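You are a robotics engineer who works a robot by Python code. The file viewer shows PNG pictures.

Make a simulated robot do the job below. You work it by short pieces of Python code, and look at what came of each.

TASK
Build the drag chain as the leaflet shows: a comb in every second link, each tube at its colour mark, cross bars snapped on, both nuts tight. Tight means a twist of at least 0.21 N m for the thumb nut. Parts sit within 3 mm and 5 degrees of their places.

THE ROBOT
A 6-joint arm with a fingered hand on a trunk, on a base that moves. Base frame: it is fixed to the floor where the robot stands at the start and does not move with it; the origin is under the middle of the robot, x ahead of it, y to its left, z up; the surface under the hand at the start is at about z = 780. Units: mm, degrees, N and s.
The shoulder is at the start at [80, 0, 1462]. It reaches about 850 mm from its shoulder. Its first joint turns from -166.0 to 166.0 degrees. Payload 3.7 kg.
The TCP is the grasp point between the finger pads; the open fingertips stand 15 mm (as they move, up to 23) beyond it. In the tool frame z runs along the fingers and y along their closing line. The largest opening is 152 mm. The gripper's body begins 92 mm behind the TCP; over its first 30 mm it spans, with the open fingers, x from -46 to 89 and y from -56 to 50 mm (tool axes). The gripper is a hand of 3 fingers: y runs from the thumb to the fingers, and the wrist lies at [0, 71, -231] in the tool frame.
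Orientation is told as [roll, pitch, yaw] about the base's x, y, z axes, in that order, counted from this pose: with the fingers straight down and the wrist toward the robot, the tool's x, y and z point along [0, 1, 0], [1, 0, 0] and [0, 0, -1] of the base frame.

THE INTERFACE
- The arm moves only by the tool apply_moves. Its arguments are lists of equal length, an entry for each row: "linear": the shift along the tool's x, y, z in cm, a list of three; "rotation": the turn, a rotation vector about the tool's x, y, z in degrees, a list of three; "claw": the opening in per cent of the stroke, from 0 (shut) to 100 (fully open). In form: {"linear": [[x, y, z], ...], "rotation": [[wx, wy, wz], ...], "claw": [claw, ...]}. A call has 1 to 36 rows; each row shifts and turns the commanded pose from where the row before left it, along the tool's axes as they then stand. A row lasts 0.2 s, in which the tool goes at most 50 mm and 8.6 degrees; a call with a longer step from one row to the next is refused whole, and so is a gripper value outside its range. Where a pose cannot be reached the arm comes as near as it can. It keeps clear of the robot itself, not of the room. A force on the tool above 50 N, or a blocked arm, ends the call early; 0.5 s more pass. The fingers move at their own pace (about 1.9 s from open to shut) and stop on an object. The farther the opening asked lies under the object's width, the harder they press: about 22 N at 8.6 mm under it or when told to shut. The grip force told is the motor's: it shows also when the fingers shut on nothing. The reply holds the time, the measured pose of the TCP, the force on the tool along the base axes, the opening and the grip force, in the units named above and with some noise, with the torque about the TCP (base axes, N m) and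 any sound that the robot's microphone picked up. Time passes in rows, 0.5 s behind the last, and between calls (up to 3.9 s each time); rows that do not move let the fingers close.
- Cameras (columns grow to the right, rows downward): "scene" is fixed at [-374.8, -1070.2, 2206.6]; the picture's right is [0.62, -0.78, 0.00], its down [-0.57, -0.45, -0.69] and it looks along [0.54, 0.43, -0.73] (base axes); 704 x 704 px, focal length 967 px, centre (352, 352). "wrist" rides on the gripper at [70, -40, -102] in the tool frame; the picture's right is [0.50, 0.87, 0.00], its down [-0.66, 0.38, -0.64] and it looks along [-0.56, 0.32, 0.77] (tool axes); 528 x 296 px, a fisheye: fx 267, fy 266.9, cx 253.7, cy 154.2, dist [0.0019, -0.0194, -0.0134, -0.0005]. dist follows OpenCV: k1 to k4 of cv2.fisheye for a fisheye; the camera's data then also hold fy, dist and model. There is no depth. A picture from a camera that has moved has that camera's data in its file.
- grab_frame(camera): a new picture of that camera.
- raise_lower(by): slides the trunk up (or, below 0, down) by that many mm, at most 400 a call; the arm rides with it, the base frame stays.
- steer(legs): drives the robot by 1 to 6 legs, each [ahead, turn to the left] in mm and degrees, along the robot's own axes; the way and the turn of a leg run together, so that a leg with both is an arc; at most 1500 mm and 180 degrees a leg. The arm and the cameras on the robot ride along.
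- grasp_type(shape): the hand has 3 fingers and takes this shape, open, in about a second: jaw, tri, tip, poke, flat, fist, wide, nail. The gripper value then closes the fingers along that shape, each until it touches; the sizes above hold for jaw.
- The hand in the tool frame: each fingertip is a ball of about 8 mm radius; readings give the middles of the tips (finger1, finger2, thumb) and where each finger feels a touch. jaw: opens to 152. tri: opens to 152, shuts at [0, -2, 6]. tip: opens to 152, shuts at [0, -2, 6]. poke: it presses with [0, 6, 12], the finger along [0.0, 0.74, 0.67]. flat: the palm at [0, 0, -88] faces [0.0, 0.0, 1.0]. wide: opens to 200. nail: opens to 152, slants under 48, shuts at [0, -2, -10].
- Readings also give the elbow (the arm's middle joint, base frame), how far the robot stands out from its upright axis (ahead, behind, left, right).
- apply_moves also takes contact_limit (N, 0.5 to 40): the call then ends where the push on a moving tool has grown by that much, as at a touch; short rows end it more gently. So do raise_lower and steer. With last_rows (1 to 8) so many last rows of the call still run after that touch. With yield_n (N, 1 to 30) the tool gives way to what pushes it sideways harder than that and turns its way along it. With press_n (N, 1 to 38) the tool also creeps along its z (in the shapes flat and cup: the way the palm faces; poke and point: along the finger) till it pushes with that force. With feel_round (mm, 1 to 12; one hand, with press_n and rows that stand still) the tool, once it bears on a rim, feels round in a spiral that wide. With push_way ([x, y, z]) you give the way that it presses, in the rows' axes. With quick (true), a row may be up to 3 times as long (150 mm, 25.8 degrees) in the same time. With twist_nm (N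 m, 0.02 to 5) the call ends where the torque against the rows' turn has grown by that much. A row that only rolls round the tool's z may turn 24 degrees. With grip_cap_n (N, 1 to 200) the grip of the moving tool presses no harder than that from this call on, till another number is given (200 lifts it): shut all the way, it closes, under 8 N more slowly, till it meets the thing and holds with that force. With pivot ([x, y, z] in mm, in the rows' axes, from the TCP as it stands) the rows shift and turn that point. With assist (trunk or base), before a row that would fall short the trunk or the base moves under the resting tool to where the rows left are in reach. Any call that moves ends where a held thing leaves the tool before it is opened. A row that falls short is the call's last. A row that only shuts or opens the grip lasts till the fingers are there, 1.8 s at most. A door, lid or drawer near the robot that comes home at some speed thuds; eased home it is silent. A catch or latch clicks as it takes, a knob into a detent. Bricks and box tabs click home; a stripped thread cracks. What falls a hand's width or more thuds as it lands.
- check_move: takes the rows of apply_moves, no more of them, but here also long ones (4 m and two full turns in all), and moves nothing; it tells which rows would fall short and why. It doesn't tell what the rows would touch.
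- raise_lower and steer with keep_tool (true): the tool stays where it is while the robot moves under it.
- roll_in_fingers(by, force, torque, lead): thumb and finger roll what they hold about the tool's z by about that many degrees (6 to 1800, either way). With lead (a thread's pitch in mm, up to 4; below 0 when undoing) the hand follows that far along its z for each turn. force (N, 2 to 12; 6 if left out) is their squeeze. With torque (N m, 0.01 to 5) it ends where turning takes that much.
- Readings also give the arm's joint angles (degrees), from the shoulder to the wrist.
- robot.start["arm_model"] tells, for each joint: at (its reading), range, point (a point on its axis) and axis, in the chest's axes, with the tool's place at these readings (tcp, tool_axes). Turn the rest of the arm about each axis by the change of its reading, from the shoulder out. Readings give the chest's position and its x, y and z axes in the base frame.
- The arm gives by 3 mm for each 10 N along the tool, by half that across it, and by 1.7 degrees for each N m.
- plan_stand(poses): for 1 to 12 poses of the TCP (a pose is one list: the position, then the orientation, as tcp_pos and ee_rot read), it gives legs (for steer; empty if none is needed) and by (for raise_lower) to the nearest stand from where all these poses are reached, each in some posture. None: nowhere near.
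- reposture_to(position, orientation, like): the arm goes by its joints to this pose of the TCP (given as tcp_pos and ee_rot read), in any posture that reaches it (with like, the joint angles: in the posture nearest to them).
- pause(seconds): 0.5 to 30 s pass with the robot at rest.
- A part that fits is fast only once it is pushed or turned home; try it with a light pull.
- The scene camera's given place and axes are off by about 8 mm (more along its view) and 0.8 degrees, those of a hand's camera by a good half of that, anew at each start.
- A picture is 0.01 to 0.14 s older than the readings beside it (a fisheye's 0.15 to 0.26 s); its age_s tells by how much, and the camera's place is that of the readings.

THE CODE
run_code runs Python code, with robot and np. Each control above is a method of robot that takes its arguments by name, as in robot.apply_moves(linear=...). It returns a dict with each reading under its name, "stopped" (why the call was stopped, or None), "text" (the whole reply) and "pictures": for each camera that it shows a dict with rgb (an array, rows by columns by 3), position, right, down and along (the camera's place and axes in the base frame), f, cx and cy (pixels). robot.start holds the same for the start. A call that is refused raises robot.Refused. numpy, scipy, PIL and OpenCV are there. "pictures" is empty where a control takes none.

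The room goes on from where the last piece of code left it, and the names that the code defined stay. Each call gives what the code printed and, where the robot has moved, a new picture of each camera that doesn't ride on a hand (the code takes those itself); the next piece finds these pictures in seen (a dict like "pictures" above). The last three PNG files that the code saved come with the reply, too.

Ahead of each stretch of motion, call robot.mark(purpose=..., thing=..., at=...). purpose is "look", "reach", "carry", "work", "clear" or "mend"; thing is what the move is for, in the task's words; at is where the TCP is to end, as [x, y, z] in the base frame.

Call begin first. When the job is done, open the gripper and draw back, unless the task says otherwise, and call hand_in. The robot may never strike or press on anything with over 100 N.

Request:
begin()

```text
The code runs in /workdir/runs/start0.
time_s: 0.0
tcp_pos: [259.6, -449.0, 998.0]
ee_rot: [-0.1, 0.1, -0.1]
force: [0.2, 0.0, -0.2]
ft_torque: [0.0, -0.02, 0.0]
opening: 151.7
grasp_force: 0.0
shape: jaw
fingertips: [[72.9, 42.1, 5.9], [-73.1, 42.7, 5.6], [-0.5, -84.3, 5.8]]
joint angles: [60.9, 40.8, 0.0, 57.3, -38.2, -114.7, -72.2]
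elbow: [200.4, -217.1, 1228.6]
trunk travel left (down, up): [-823.0, 17.0]
robot x, y, heading: [-1.0, 2.3, -0.0]
stands out: [388.0, 268.0, 304.0, 534.0]
chest position: [-0.3, 1.0, 1462.7]
chest axes: [[1.0, 0.0, 0.0], [0.0, 1.0, 0.0002], [0.0, -0.0002, 1.0]]
at 0 s; pictures: scene
```

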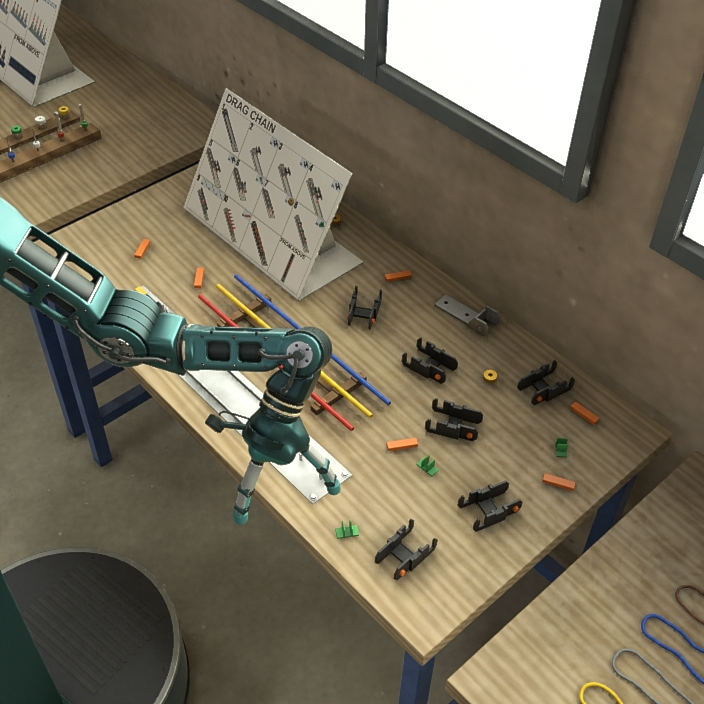

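```python
import numpy as np, cv2, os
from PIL import Image
print(robot.start.keys())
print(robot.start['text'] if 'text' in robot.start else '')
print(robot.start['arm_model'])
s=robot.grab_frame(camera='scene')
print(s.keys())
w=robot.grab_frame(camera='wrist')
print(w['text'])
for k,p in list(s['pictures'].items())+list(w['pictures'].items()):
    print(k,{a:b for a,b in p.items() if a!='rgb'})
S0=s['pictures']['scene']; W0=w['pictures']['wrist']
Image.fromarray(W0['rgb']).resize((1056,592),Image.LANCZOS).save('w.png')
Image.fromarray(S0['rgb'][70:320,160:380]).resize((1100,1250),Image.LANCZOS).save('leaf.png')
Image.fromarray(S0['rgb'][250:600,310:660]).resize((1400,1400),Image.LANCZOS).save('parts.png')
```

```text
dict_keys(['stopped', 'text', 'time_s', 'tcp_pos', 'ee_rot', 'force', 'ft_torque', 'opening', 'grasp_force', 'shape', 'fingertips', 'joint angles', 'elbow', 'trunk travel left (down, up)', 'robot x, y, heading', 'stands out', 'chest position', 'chest axes', 'pictures', 'arm_model'])
time_s: 0.0
tcp_pos: [259.6, -449.0, 998.0]
ee_rot: [-0.1, 0.1, -0.1]
force: [0.2, 0.0, -0.2]
ft_torque: [0.0, -0.02, 0.0]
opening: 151.7
grasp_force: 0.0
shape: jaw
fingertips: [[72.9, 42.1, 5.9], [-73.1, 42.7, 5.6], [-0.5, -84.3, 5.8]]
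joint angles: [60.9, 40.8, 0.0, 57.3, -38.2, -114.7, -72.2]
elbow: [200.4, -217.1, 1228.6]
trunk travel left (down, up): [-823.0, 17.0]
robot x, y, heading: [-1.0, 2.3, -0.0]
stands out: [388.0, 268.0, 304.0, 534.0]
chest position: [-0.3, 1.0, 1462.7]
chest axes: [[1.0, 0.0, 0.0], [0.0, 1.0, 0.0002], [0.0, -0.0002, 1.0]]
{'at': [60.87, 40.8, 0.0, 57.33, -38.18, -114.72, -72.16], 'range': [[-164.0, 164.0], [-66.0, 124.0], [0.0, 0.0], [2.0, 147.0], [-164.0, 164.0], [-115.0, 55.0], [-172.0, 172.0]], 'point': [[80.0, 0.2, 98.3], [80.0, 0.2, 0.1], [112.6, -58.2, -77.4], [201.5, -217.8, -235.4], [244.3, -294.5, -258.2], [330.0, -448.4, -233.0], [285.0, -448.4, -286.6]], 'axis': [[0.0, -0.0002, -1.0], [-0.8735, -0.4868, 0.0001], [0.0, 0.0, 0.0], [-0.8735, -0.4868, 0.0001], [0.4819, -0.8647, 0.1417], [-0.7292, -0.3062, 0.6119], [-0.6428, -0.0002, -0.7661]], 'slides': [False, False, False, False, False, False, False], 'tcp': [259.3, -448.5, -463.6], 'tool_axes': [[0.0, 1.0, -0.0002], [1.0, 0.0, 0.0], [0.0, -0.0002, -1.0]]}
dict_keys(['stopped', 'text', 'taken', 'pictures'])
taken
scene {'position': array([ -374.8, -1070.2,  2206.6]), 'right': array([ 0.6229, -0.7823,  0.    ]), 'down': array([-0.5684, -0.4526, -0.6871]), 'along': array([ 0.5375,  0.428 , -0.7266]), 'f': 967.1, 'cx': 352.0, 'cy': 352.0, 'age_s': 0.017}
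wrist {'position': array([ 220.1, -379.5, 1099.8]), 'right': array([8.656e-01, 5.008e-01, 5.000e-04]), 'down': array([ 0.3825, -0.6617,  0.6449]), 'along': array([ 0.3233, -0.5581, -0.7642]), 'f': 267.0, 'cx': 253.7, 'cy': 154.2, 'fy': 266.9, 'dist': array([ 0.0019, -0.0194, -0.0134, -0.0005]), 'model': 'fisheye', 'age_s': 0.202}
at 0 s; pictures: w.png, leaf.png, parts.png
```

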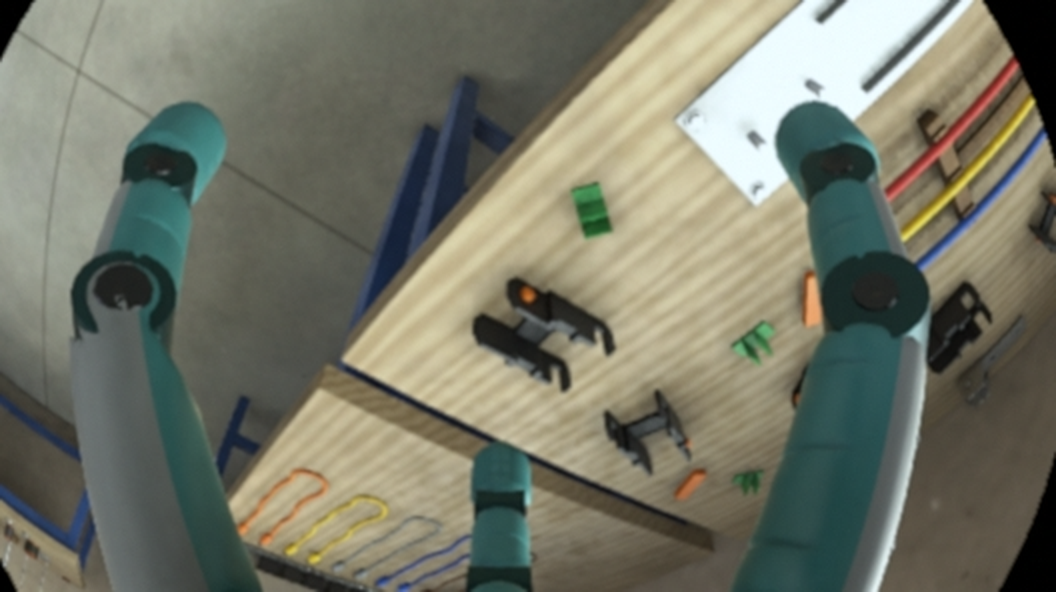

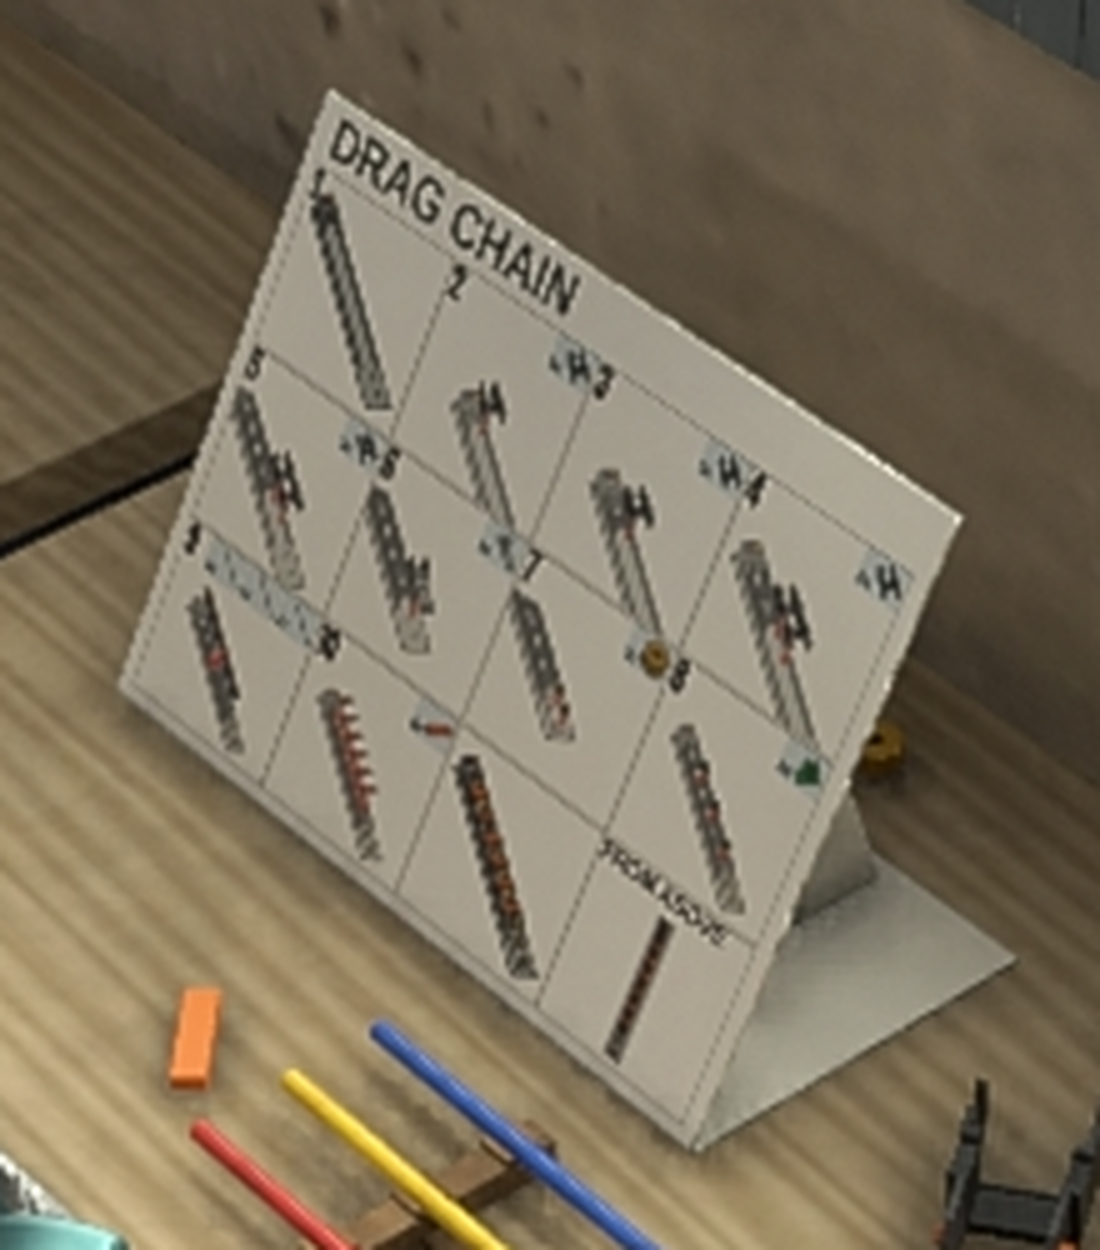

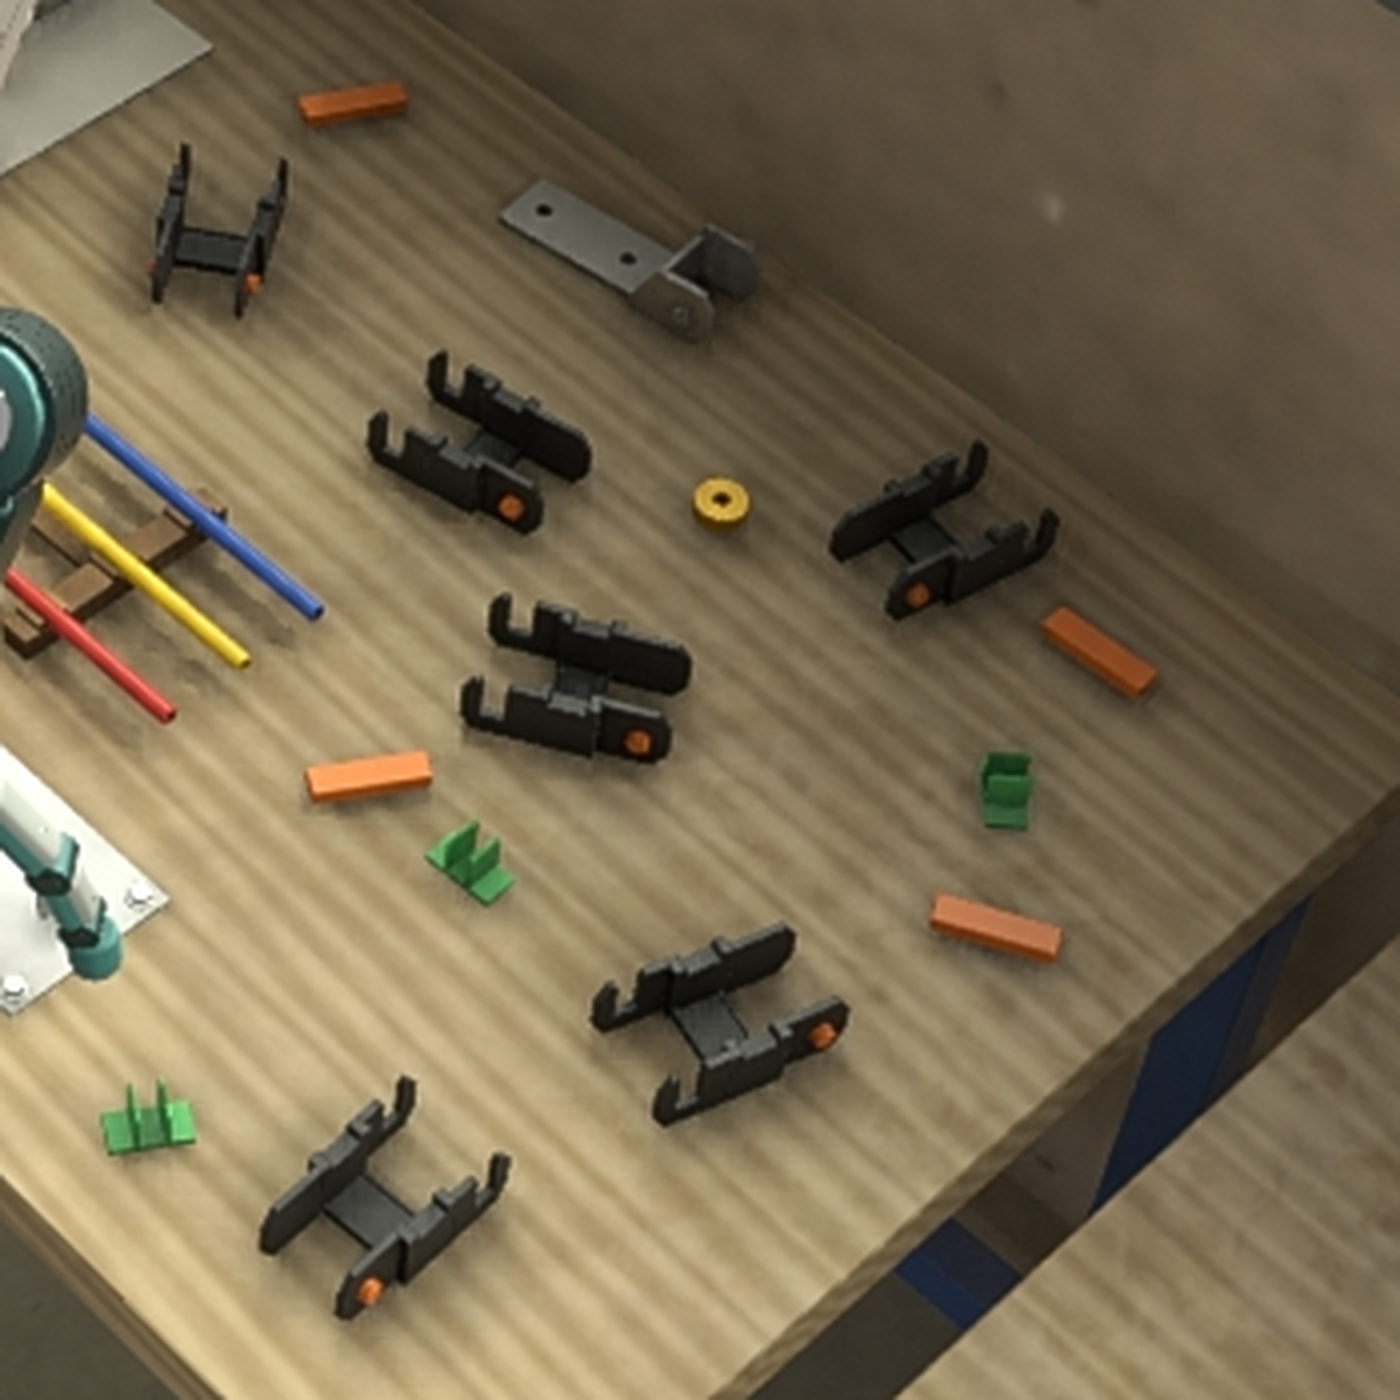

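```python
from scipy.spatial.transform import Rotation as Rot
np.set_printoptions(precision=1,suppress=True,linewidth=160)
def ray(c,u,v):
    x=(u-c['cx'])/c['f']; y=(v-c['cy'])/c.get('fy',c['f'])
    if c.get('model')=='fisheye':
        td=np.hypot(x,y); k=c['dist']; t=td
        for _ in range(20):
            f=t*(1+k[0]*t**2+k[1]*t**4+k[2]*t**6+k[3]*t**8)-td
            df=1+3*k[0]*t**2+5*k[1]*t**4+7*k[2]*t**6+9*k[3]*t**8
            t-=f/df
        s=np.sin(t)/max(td,1e-9); d=np.array([x*s,y*s,np.cos(t)])
    else: d=np.array([x,y,1.]); d/=np.linalg.norm(d)
    return d[0]*np.array(c['right'])+d[1]*np.array(c['down'])+d[2]*np.array(c['along'])
def bp(c,u,v,z):
    d=ray(c,u,v); p=np.array(c['position']); return p+d*(z-p[2])/d[2]
def proj(c,P):
    P=np.asarray(P,float); d=P-np.array(c['position'])
    x=d@np.array(c['right']); y=d@np.array(c['down']); z=d@np.array(c['along'])
    if c.get('model')=='fisheye':
        r=np.hypot(x,y); t=np.arctan2(r,z); k=c['dist']
        td=t*(1+k[0]*t**2+k[1]*t**4+k[2]*t**6+k[3]*t**8)
        s=td/np.maximum(r,1e-9)
        return np.stack([c['cx']+c['f']*x*s,c['cy']+c['fy']*y*s],-1)
    return np.stack([c['cx']+c['f']*x/z,c['cy']+c['f']*y/z],-1)
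def grab(cam,n=4):
    ps=[robot.grab_frame(camera=cam)['pictures'][cam] for _ in range(n)]
    c=dict(ps[-1]); c['rgb']=np.mean([p['rgb'].astype(np.float32) for p in ps],0)
    for k in ['position','right','down','along']:
        c[k]=np.mean([p[k] for p in ps],0)
    return c
def u8(a,g=1.0): return np.clip(255*(np.clip(a,0,255)/255.)**g,0,255).astype(np.uint8)
def crop(c,x0,y0,x1,y1,s,name,g=1.0,grid=0):
    im=cv2.resize(c['rgb'][y0:y1,x0:x1].astype(np.float32),None,fx=s,fy=s,interpolation=cv2.INTER_CUBIC)
    im=np.ascontiguousarray(u8(im,g))
    if grid:
        for x in range((x0//grid+1)*grid,x1,grid):
            X=int((x-x0+.5)*s); cv2.line(im,(X,0),(X,10),(255,255,0),1); cv2.putText(im,str(x),(X-12,22),0,0.4,(255,255,0),1)
        for y in range((y0//grid+1)*grid,y1,grid):
            Y=int((y-y0+.5)*s); cv2.line(im,(0,Y),(10,Y),(255,255,0),1); cv2.putText(im,str(y),(12,Y+4),0,0.4,(255,255,0),1)
    Image.fromarray(im).save(name)
def ortho(c,x0,x1,y0,y1,z,s,name=None,g=1.0,grid=50,lines=False):
    # picture: up = +x, left = +y
    xs=x1-(np.arange(int((x1-x0)*s))+.5)/s; ys=y1-(np.arange(int((y1-y0)*s))+.5)/s
    X,Y=np.meshgrid(xs,ys,indexing='ij'); P=np.stack([X,Y,np.full_like(X,z)],-1)
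    uv=proj(c,P).astype(np.float32)
    im=cv2.remap(c['rgb'].astype(np.float32),uv[...,0],uv[...,1],cv2.INTER_CUBIC)
    im=np.ascontiguousarray(u8(im,g))
    if grid:
        for x in np.arange(np.ceil(x0/grid)*grid,x1,grid):
            r=int((x1-x)*s); cv2.line(im,(0,r),(im.shape[1] if lines else 12,r),(0,255,255),1); cv2.putText(im,'%d'%x,(14,r+4),0,0.45,(0,255,255),1)
        for y in np.arange(np.ceil(y0/grid)*grid,y1,grid):
            q=int((y1-y)*s); cv2.line(im,(q,0),(q,im.shape[0] if lines else 12),(0,255,255),1); cv2.putText(im,'%d'%y,(q-16,26),0,0.45,(0,255,255),1)
    if name: Image.fromarray(im).save(name)
    return im
S0=grab('scene',12); W0=grab('wrist',6)
ortho(S0,200,1000,-850,550,780,1.1,'o.png')
crop(S0,170,80,370,310,6,'leaf.png',grid=20)
crop(S0,110,220,400,520,4,'tray.png',grid=20)
```

```text
at 0 s; pictures: o.png, leaf.png, tray.png
```

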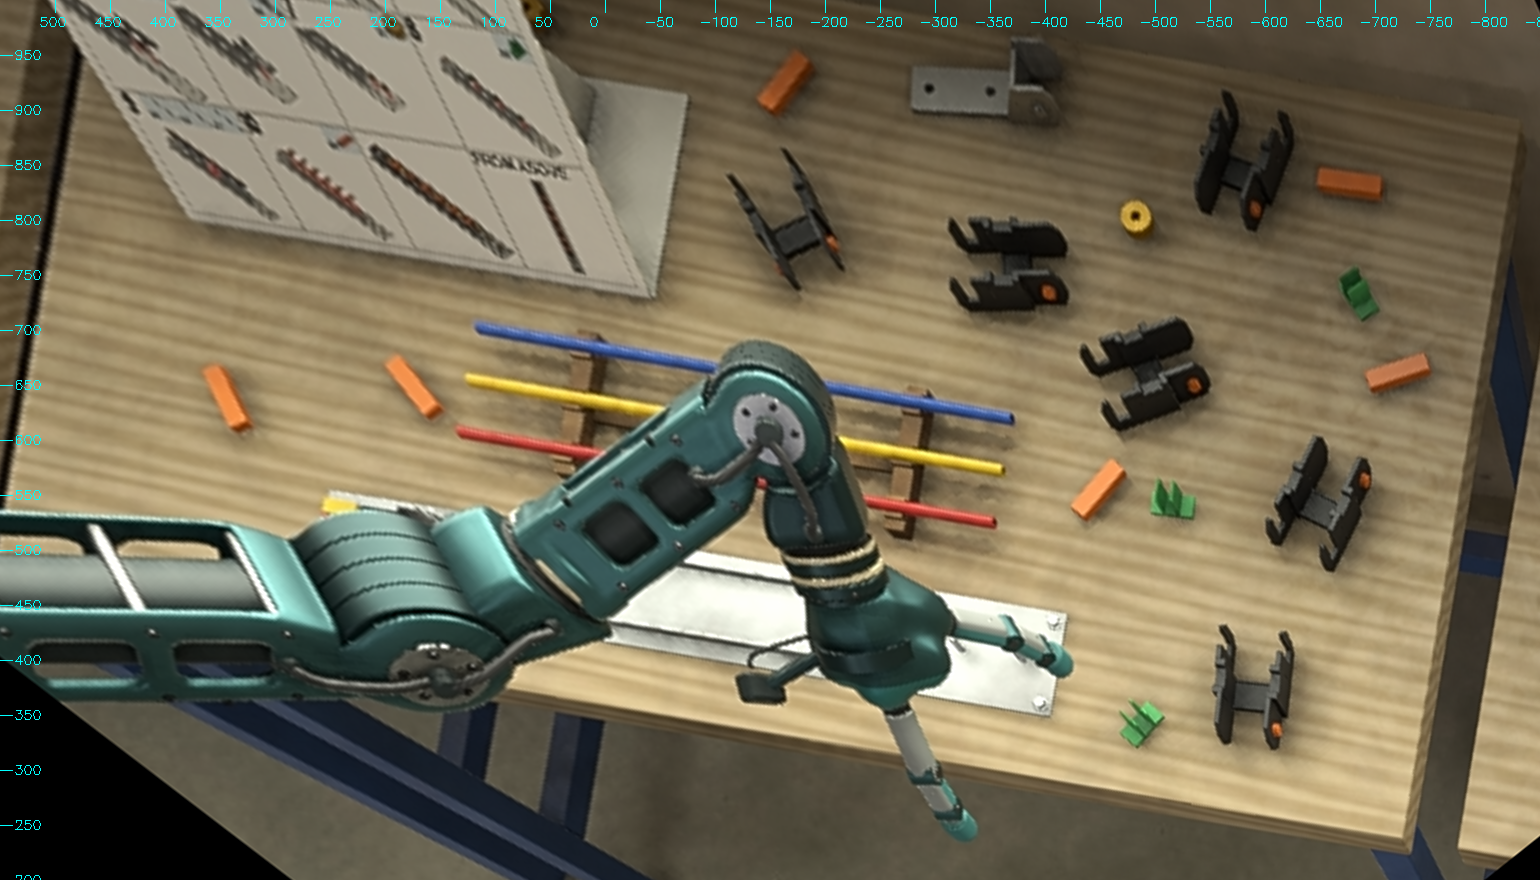

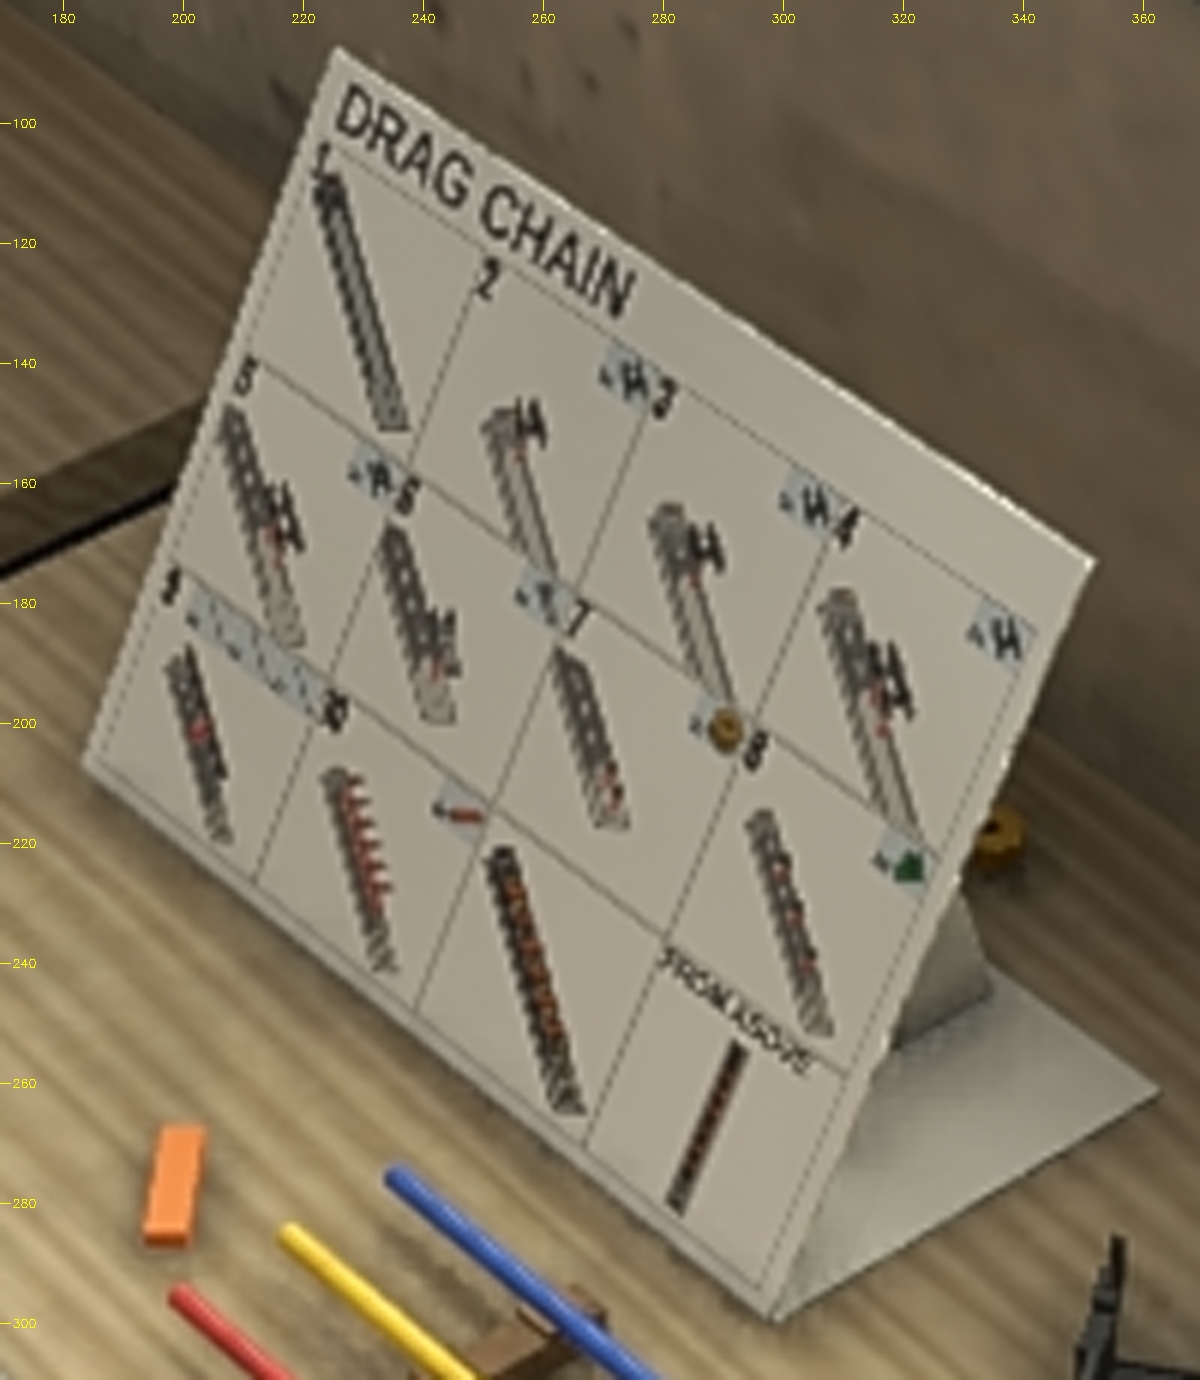

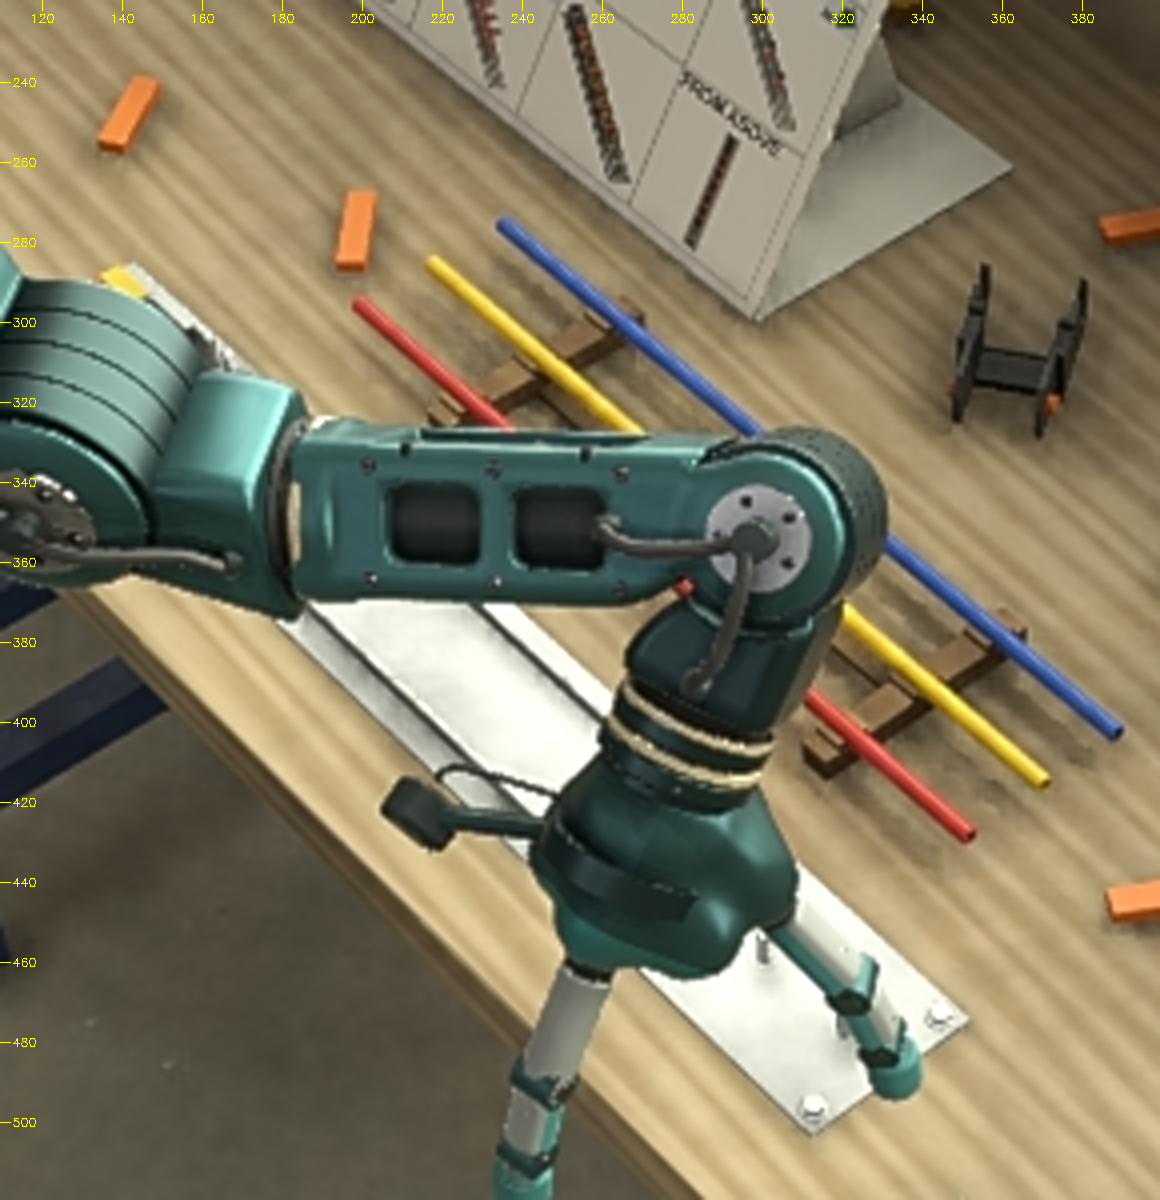

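```python
from scipy.optimize import least_squares
BL=bp(S0,183.3,207,781); BR=bp(S0,298.2,299.5,781)
print(BL,BR,np.linalg.norm(BL-BR))
e1=(BR-BL)/np.linalg.norm(BR-BL); back=np.cross([0,0,1],e1)
def res(p):
    up=np.cos(p[0])*np.array([0,0,1.])+np.sin(p[0])*back
    return np.r_[proj(S0,BL+p[1]*up)-[225.3,87.3],proj(S0,BR+p[1]*up)-[351.8,173]]
r=least_squares(res,[0.3,300]); print(np.degrees(r.x[0]),r.x[1],r.fun,back*100)
LUP=np.cos(r.x[0])*np.array([0,0,1.])+np.sin(r.x[0])*back; LH=r.x[1]; LN=np.cross(e1,LUP); print(LN*100,BL+LH*LUP,BR+LH*LUP)
print('nut2',bp(S0,335.5,218,792),'nut1',bp(S0,490,375,792))
print('table corners',bp(S0,423,657,780),bp(S0,671,436,780),bp(S0,50,235,780),bp(S0,200,165,780))
AM=robot.start['arm_model']
Q0=np.array(AM['at']); AP=np.array(AM['point']); AX=np.array(AM['axis']); RNG=np.array(AM['range'])
T0=np.array(AM['tcp']); R0m=np.array(AM['tool_axes']).T
RB=np.array([[0,1,0],[1,0,0],[0,0,-1.]]).T
def fk(q,pts=False):
    R=np.eye(3); t=np.zeros(3); P=[]
    for i in range(7):
        P.append(R@AP[i]+t)
        if i==2: continue
        Ri=Rot.from_rotvec(AX[i]/np.linalg.norm(AX[i])*np.radians(q[i]-Q0[i])).as_matrix()
        t=R@(AP[i]-Ri@AP[i])+t; R=R@Ri
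    if pts: return R@T0+t,R@R0m,np.array(P)
    return R@T0+t,R@R0m
for q in [[0,0,0,0,0,0,0],[0,40,0,90,0,0,0],[0,40,0,57,0,-90,0]]:
    p,R,P=fk(q,True); print(q,p,'\n',R*100,'\n',P)
crop(S0,0,480,260,704,4,'base.png',g=0.6)
```

```text
[800.4 375.4 781. ] [729.  -44.2 781. ] 425.6175098764981
30.986471035766428 298.443725734719 [ 0.   0.5 -0.1 -0.5] [ 98.6 -16.8   0. ]
[-84.5  14.4  51.5] [ 951.9  349.6 1036.9] [ 880.5  -70.  1036.9]
nut2 [982.1  59.1 792. ] nut1 [ 792.1 -488.3  792. ]
table corners [ 236.1 -725.6  780. ] [ 883.6 -833.2  780. ] [538.1 541.7 780. ] [945.5 463.9 780. ]
[0, 0, 0, 0, 0, 0, 0] [ 174.    0. -825.] 
 [[  0.   76.6  64.3]
 [100.    0.   -0. ]
 [ -0.   64.3 -76.6]] 
 [[  80.     0.2   98.3]
 [  80.     0.2    0.1]
 [  80.     0.2 -102.3]
 [ 115.     0.2 -341.3]
 [  80.     0.2 -425. ]
 [  79.9    0.1 -602.9]
 [  79.9    0.1 -672.9]]
[0, 40, 0, 90, 0, 0, 0] [658.8   0.2 117.3] 
 [[ -0.  -98.5  17.4]
 [100.   -0.    0. ]
 [ -0.   17.4  98.5]] 
 [[  80.     0.2   98.3]
 [  80.     0.2    0.1]
 [ 145.8    0.2  -78.3]
 [ 326.2    0.2 -238.9]
 [ 412.8    0.2 -211.9]
 [ 549.2    0.2  -97.5]
 [ 602.8    0.2  -52.6]]
[0, 40, 0, 57, 0, -90, 0] [ 710.7    0.1 -450.7] 
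 [[ -0.   68.2  73.1]
 [100.    0.    0. ]
 [ -0.   73.1 -68.2]] 
 [[  80.     0.2   98.3]
 [  80.     0.2    0.1]
 [ 145.8    0.2  -78.3]
 [ 326.2    0.2 -238.9]
 [ 413.6    0.2 -263.4]
 [ 590.2    0.2 -241.8]
 [ 598.7    0.2 -311.3]]
at 0 s; pictures: base.png
```

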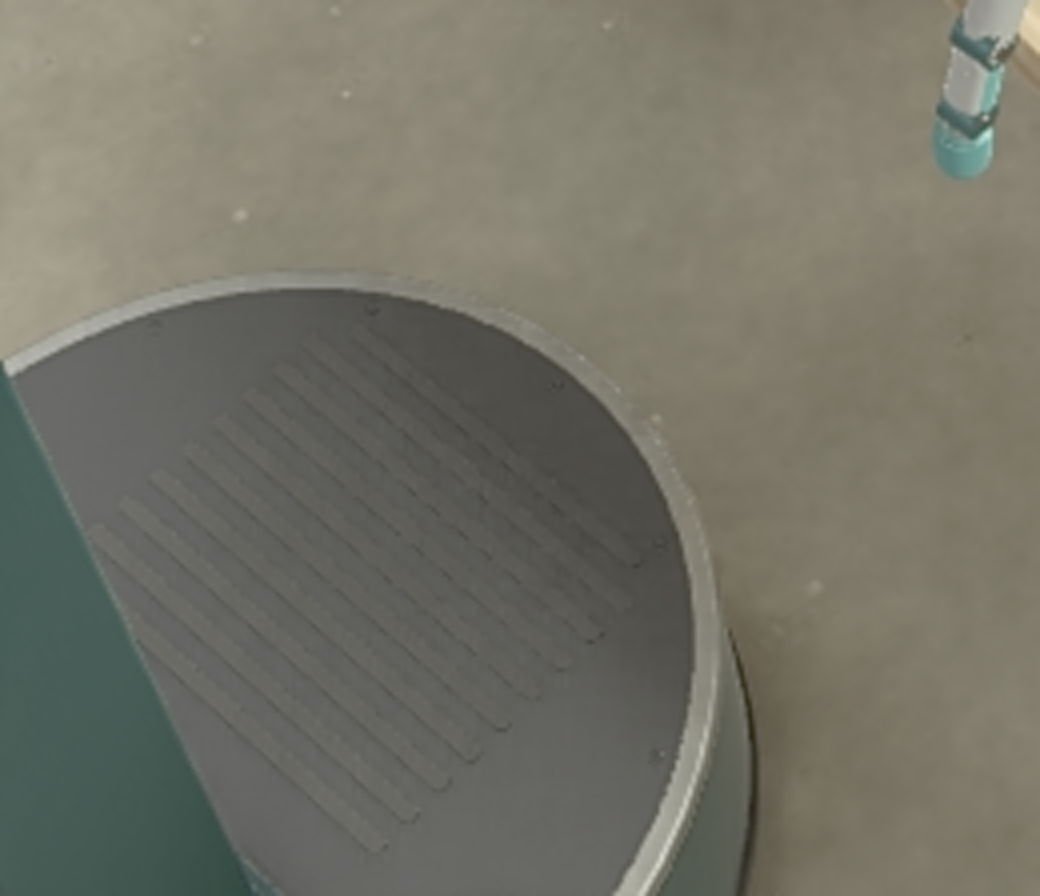

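```python
AXn=np.array([a/max(np.linalg.norm(a),1e-9) for a in AX])
def rodr(a,th):
    K=np.array([[0,-a[2],a[1]],[a[2],0,-a[0]],[-a[1],a[0],0]]); return np.eye(3)+np.sin(th)*K+(1-np.cos(th))*K@K
ACT=[0,1,3,4,5,6]
def fkj(q):
    R=np.eye(3); t=np.zeros(3); P=[];A=[]
    for i in ACT:
        P.append(R@AP[i]+t); A.append(R@AXn[i])
        Ri=rodr(AXn[i],np.radians(q[i]-Q0[i]))
        t=R@(AP[i]-Ri@AP[i])+t; R=R@Ri
    p=R@T0+t; P=np.array(P);A=np.array(A)
    J=np.vstack([np.cross(A,p-P).T,A.T*200])
    return p,R@R0m,J,P
def ik_local(p,R,q0,it=40):
    q=np.array(q0,float)
    for _ in range(it):
        pp,RR,J,_P=fkj(q)
        e=np.r_[p-pp,Rot.from_matrix(R@RR.T).as_rotvec()*200]
        if np.linalg.norm(e)<0.05: break
        dq=np.degrees(J.T@np.linalg.solve(J@J.T+25*np.eye(6),e))
        m=np.abs(dq).max()
        if m>25: dq*=25/m
        q[ACT]+=dq
    return q,np.linalg.norm(e)
def margin(q): return min(min(q[i]-RNG[i][0],RNG[i][1]-q[i]) for i in ACT)
def Rz(a): return rodr(np.array([0,0,1.]),np.radians(a))
def Rrpy(r,p,y): return Rot.from_euler('xyz',[r,p,y],degrees=True).as_matrix()@RB
def rpy(R): return Rot.from_matrix(R@RB.T).as_euler('xyz',degrees=True)
def Ryaw(y): return Rz(y)@RB
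def tochest(p,R,st):
    # st = (x,y,heading,chest z)
    M=Rz(st[2]).T; return M@(np.array(p,float)-[st[0],st[1],st[3]]),M@R
WR=np.array([0,70.7,-230.6])
def ik_all(p,R,st):
    pc,Rc=tochest(p,R,st); w=pc+Rc@WR; d=w-[80,0.2,0]
    q1=-np.degrees(np.arctan2(d[1],d[0])); r=np.hypot(d[0],d[1]); D=np.hypot(r,d[2])
    L1=np.hypot(35,341.4); L2=np.hypot(35,261.6); a1=np.degrees(np.arctan2(35,341.4)); a2=np.degrees(np.arctan2(35,261.6))
    c=(D*D-L1*L1-L2*L2)/(2*L1*L2)
    if abs(c)>1: return []
    out=[]
    b=np.degrees(np.arccos(c)); q4=b+a1+a2
    q2=np.degrees(np.arctan2(r,-d[2]))-np.degrees(np.arctan2(L2*np.sin(np.radians(b)),L1+L2*c))-a1
    q=np.array([q1,q2,0,q4,0,0,0.]); _,R00,J,_P=fkj(q)
    fa=J[3:,3]/200; ya=J[3:,4]/200; xa=np.cross(ya,fa)
    fl=Rc@np.array([0,-0.6428,0.7661])
    th=np.degrees(np.arccos(np.clip(fl@fa,-1,1))); ph=np.degrees(np.arctan2(fl@ya,fl@xa))
    for q5,q6 in [(ph,th),((ph+360)%360-180,-th)]:
        qq=q.copy(); qq[4]=q5; qq[5]=q6
        _,R1,J,_P=fkj(qq); rv=Rot.from_matrix(Rc@R1.T).as_rotvec(); qq[6]=np.degrees(rv@J[3:,5]/200)
        out.append(qq)
    return out
ST=(0,0,0,1462.7)
print(ik_all([259.6,-449,998],Ryaw(0),ST))
for p in [(490,170,800),(440,-100,800),(400,-350,800)]:
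  for zc in [1462,1350]:
    print(p,zc)
    for y in range(-10,350,30):
        s=ik_all(p,Ryaw(y),(0,0,0,zc)); print('  ',y,[(np.round(q[ACT]).astype(int).tolist(),int(margin(q))) for q in s])
```

```text
[array([ 60.9,  41. ,   0. ,  56.8, 141.9, 114.4, 108.1]), array([  60.9,   41. ,    0. ,   56.8,  -38.1, -114.4,  -71.9])]
(490, 170, 800) 1462
   -10 []
   20 []
   50 []
   80 []
   110 []
   140 [([-31, 30, 32, 134, 57, 96], -2), ([-31, 30, 32, -46, -57, -84], 30)]
   170 [([-28, 21, 49, 144, 42, 60], 12), ([-28, 21, 49, -36, -42, -120], 46)]
   200 [([-23, 18, 54, 176, 32, 5], -12), ([-23, 18, 54, -4, -32, -175], -2)]
   230 [([-18, 20, 50, -147, 40, -52], 15), ([-18, 20, 50, 33, -40, 128], 44)]
   260 [([-14, 28, 36, -134, 55, -90], 0), ([-14, 28, 36, 46, -55, 90], 34)]
   290 []
   320 []
(490, 170, 800) 1350
   -10 [([-18, 43, 34, -161, 112, -150], -57), ([-18, 43, 34, 19, -112, 30], 2)]
   20 [([-22, 49, 22, -179, 111, -178], -55), ([-22, 49, 22, 1, -111, 2], 4)]
   50 [([-26, 44, 32, 164, 112, 155], -57), ([-26, 44, 32, -16, -112, -25], 2)]
   80 [([-30, 36, 47, 148, 109, 126], -53), ([-30, 36, 47, -32, -109, -54], 6)]
   110 [([-31, 28, 62, 141, 98, 99], -42), ([-31, 28, 62, -39, -98, -81], 17)]
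   140 [([-31, 20, 75, 142, 82, 72], -27), ([-31, 20, 75, -38, -82, -108], 32)]
   170 [([-28, 15, 83, 154, 67, 42], -11), ([-28, 15, 83, -26, -67, -138], 33)]
   200 [([-23, 13, 86, 178, 59, 3], -13), ([-23, 13, 86, -2, -59, -177], -4)]
   230 [([-18, 14, 84, -158, 65, -36], -9), ([-18, 14, 84, 22, -65, 144], 27)]
   260 [([-14, 19, 76, -143, 79, -68], -24), ([-14, 19, 76, 37, -79, 112], 35)]
   290 [([-13, 27, 65, -140, 95, -94], -40), ([-13, 27, 65, 40, -95, 86], 19)]
   320 [([-15, 35, 50, -147, 107, -121], -52), ([-15, 35, 50, 33, -107, 59], 7)]
(440, -100, 800) 1462
   -10 []
   20 []
   50 [([6, 27, 38, 148, 90, 131], -34), ([6, 27, 38, -32, -90, -49], 25)]
   80 [([5, 18, 54, 139, 79, 106], -24), ([5, 18, 54, -41, -79, -74], 35)]
   110 [([6, 10, 65, 139, 62, 80], -7), ([6, 10, 65, -41, -62, -100], 52)]
   140 [([10, 5, 72, 153, 44, 44], 10), ([10, 5, 72, -27, -44, -136], 36)]
   170 [([17, 4, 73, -173, 37, -11], -8), ([17, 4, 73, 7, -37, 169], 3)]
   200 [([23, 6, 70, -145, 50, -59], 4), ([23, 6, 70, 35, -50, 121], 51)]
   230 [([26, 13, 61, -138, 69, -90], -13), ([26, 13, 61, 42, -69, 90], 46)]
   260 [([26, 21, 48, -142, 84, -115], -29), ([26, 21, 48, 38, -84, 65], 30)]
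   290 [([23, 31, 30, -152, 91, -141], -35), ([23, 31, 30, 28, -91, 39], 24)]
   320 []
(440, -100, 800) 1350
   -10 [([15, 26, 65, 176, 131, 174], -76), ([15, 26, 65, -4, -131, -6], -16)]
   20 [([10, 24, 69, 156, 127, 141], -71), ([10, 24, 69, -24, -127, -39], -11)]
   50 [([6, 19, 77, 144, 116, 113], -60), ([6, 19, 77, -36, -116, -67], 0)]
   80 [([5, 13, 86, 139, 100, 88], -45), ([5, 13, 86, -41, -100, -92], 14)]
   110 [([6, 7, 94, 144, 83, 63], -27), ([6, 7, 94, -36, -83, -117], 32)]
   140 [([10, 2, 100, 160, 67, 32], -12), ([10, 2, 100, -20, -67, -148], 23)]
   170 [([17, 1, 101, -175, 63, -8], -11), ([17, 1, 101, 5, -63, 172], 0)]
   200 [([23, 3, 98, -153, 72, -44], -17), ([23, 3, 98, 27, -72, 136], 36)]
   230 [([26, 9, 92, -141, 89, -73], -34), ([26, 9, 92, 39, -89, 107], 25)]
   260 [([26, 15, 83, -140, 106, -97], -51), ([26, 15, 83, 40, -106, 83], 8)]
   290 [([23, 21, 74, -147, 120, -123], -65), ([23, 21, 74, 33, -120, 57], -5)]
   320 [([19, 25, 67, -163, 129, -153], -74), ([19, 25, 67, 17, -129, 27], -14)]
(400, -350, 800) 1462
   -10 []
   20 []
   50 []
   80 []
   110 [([44, 28, 37, 147, 32, 50], 16), ([44, 28, 37, -33, -32, -130], 34)]
   140 [([49, 26, 40, -167, 27, -18], -3), ([49, 26, 40, 13, -27, 162], 10)]
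   170 [([53, 32, 28, -134, 38, -75], 16), ([53, 32, 28, 46, -38, 105], 25)]
   200 []
   230 []
   260 []
   290 []
   320 []
(400, -350, 800) 1350
   -10 []
   20 [([40, 43, 34, 146, 98, 122], -42), ([40, 43, 34, -34, -98, -58], 17)]
   50 [([39, 32, 55, 140, 88, 93], -33), ([39, 32, 55, -40, -88, -87], 26)]
   80 [([40, 24, 69, 145, 73, 64], -18), ([40, 24, 69, -35, -73, -116], 41)]
   110 [([44, 19, 76, 161, 60, 30], -5), ([44, 19, 76, -19, -60, -150], 22)]
   140 [([49, 18, 78, -173, 57, -11], -9), ([49, 18, 78, 7, -57, 169], 2)]
   170 [([53, 21, 73, -151, 66, -49], -11), ([53, 21, 73, 29, -66, 131], 40)]
   200 [([56, 28, 62, -141, 81, -79], -26), ([56, 28, 62, 39, -81, 101], 33)]
   230 [([56, 37, 46, -142, 94, -107], -39), ([56, 37, 46, 38, -94, 73], 20)]
   260 []
   290 []
   320 []
at 0 s; pictures: none, as the robot has not moved
```

```python
rim=[(80,547.5),(150,571),(175,610),(180,640),(170,680),(25,560)]
for h in [200,250,300,350,400]:
    P=np.array([bp(S0,u,v,h) for u,v in rim]); print(h,P[:,:2].round().tolist(),np.hypot(P[:,0],P[:,1]))
# column edge: vertical plane through camera
for u,v in [(1,571),(65,703)]:
    d=ray(S0,u,v); print('edge bearing',np.degrees(np.arctan2(d[1],d[0])))
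    for y in [-100,0,100]:
        t=(y-S0['position'][1])/d[1]; print(S0['position']+t*d)
print('left leg foot',bp(S0,103,464,0),bp(S0,76,435,0))
for z in [400,500,600]: print('right leg',z,bp(S0,410,703,z))
crop(S0,0,250,200,500,5,'a.png',g=0.6,grid=20)
crop(W0,0,0,528,296,2.5,'w.png',g=0.7)
print(robot.plan_stand(poses=[[915,-345,800,0,0,90],[410,-330,800,0,0,140]]))
```

```text
200 [[199.0, 220.0], [259.0, 42.0], [225.0, -77.0], [180.0, -139.0], [101.0, -188.0], [95.0, 296.0]] [296.6 262.4 237.5 227.1 213.7 310.5]
250 [[184.0, 188.0], [243.0, 14.0], [210.0, -102.0], [166.0, -162.0], [89.0, -210.0], [83.0, 262.0]] [263.4 243.7 233.1 231.9 228.4 274.5]
300 [[170.0, 156.0], [227.0, -14.0], [195.0, -126.0], [152.0, -185.0], [77.0, -232.0], [71.0, 228.0]] [230.7 227.9 232.2 239.6 244.8 238.5]
350 [[156.0, 124.0], [212.0, -41.0], [180.0, -151.0], [138.0, -208.0], [65.0, -254.0], [60.0, 194.0]] [199.  215.7 235.  250.1 262.6 202.5]
400 [[142.0, 91.0], [196.0, -69.0], [165.0, -176.0], [125.0, -231.0], [53.0, -276.0], [48.0, 160.0]] [168.6 207.7 241.1 262.9 281.4 166.6]
edge bearing 73.31121426766593
[ -83.9 -100.   802.2]
[-54.    0.  657.4]
[-24.  100.  512.7]
edge bearing 73.55728706818806
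[ -88.5 -100.   297.1]
[-59.    0.  100.3]
[-29.4 100.  -96.5]
left leg foot [477.3 509.1   0. ] [498.6 650.    0. ]
right leg 400 [ 307.4 -668.9  400. ]
right leg 500 [ 269.7 -691.1  500. ]
right leg 600 [ 231.9 -713.3  600. ]
{'stopped': None, 'text': 'legs: [[0.0, -21.8], [403.9, 0.0], [0.0, 21.8]]\nby: -200.0', 'legs': [[0.0, -21.8], [403.9, 0.0], [0.0, 21.8]], 'by': -200.0, 'pictures': {}}
at 0 s; pictures: scene, a.png, w.png
```

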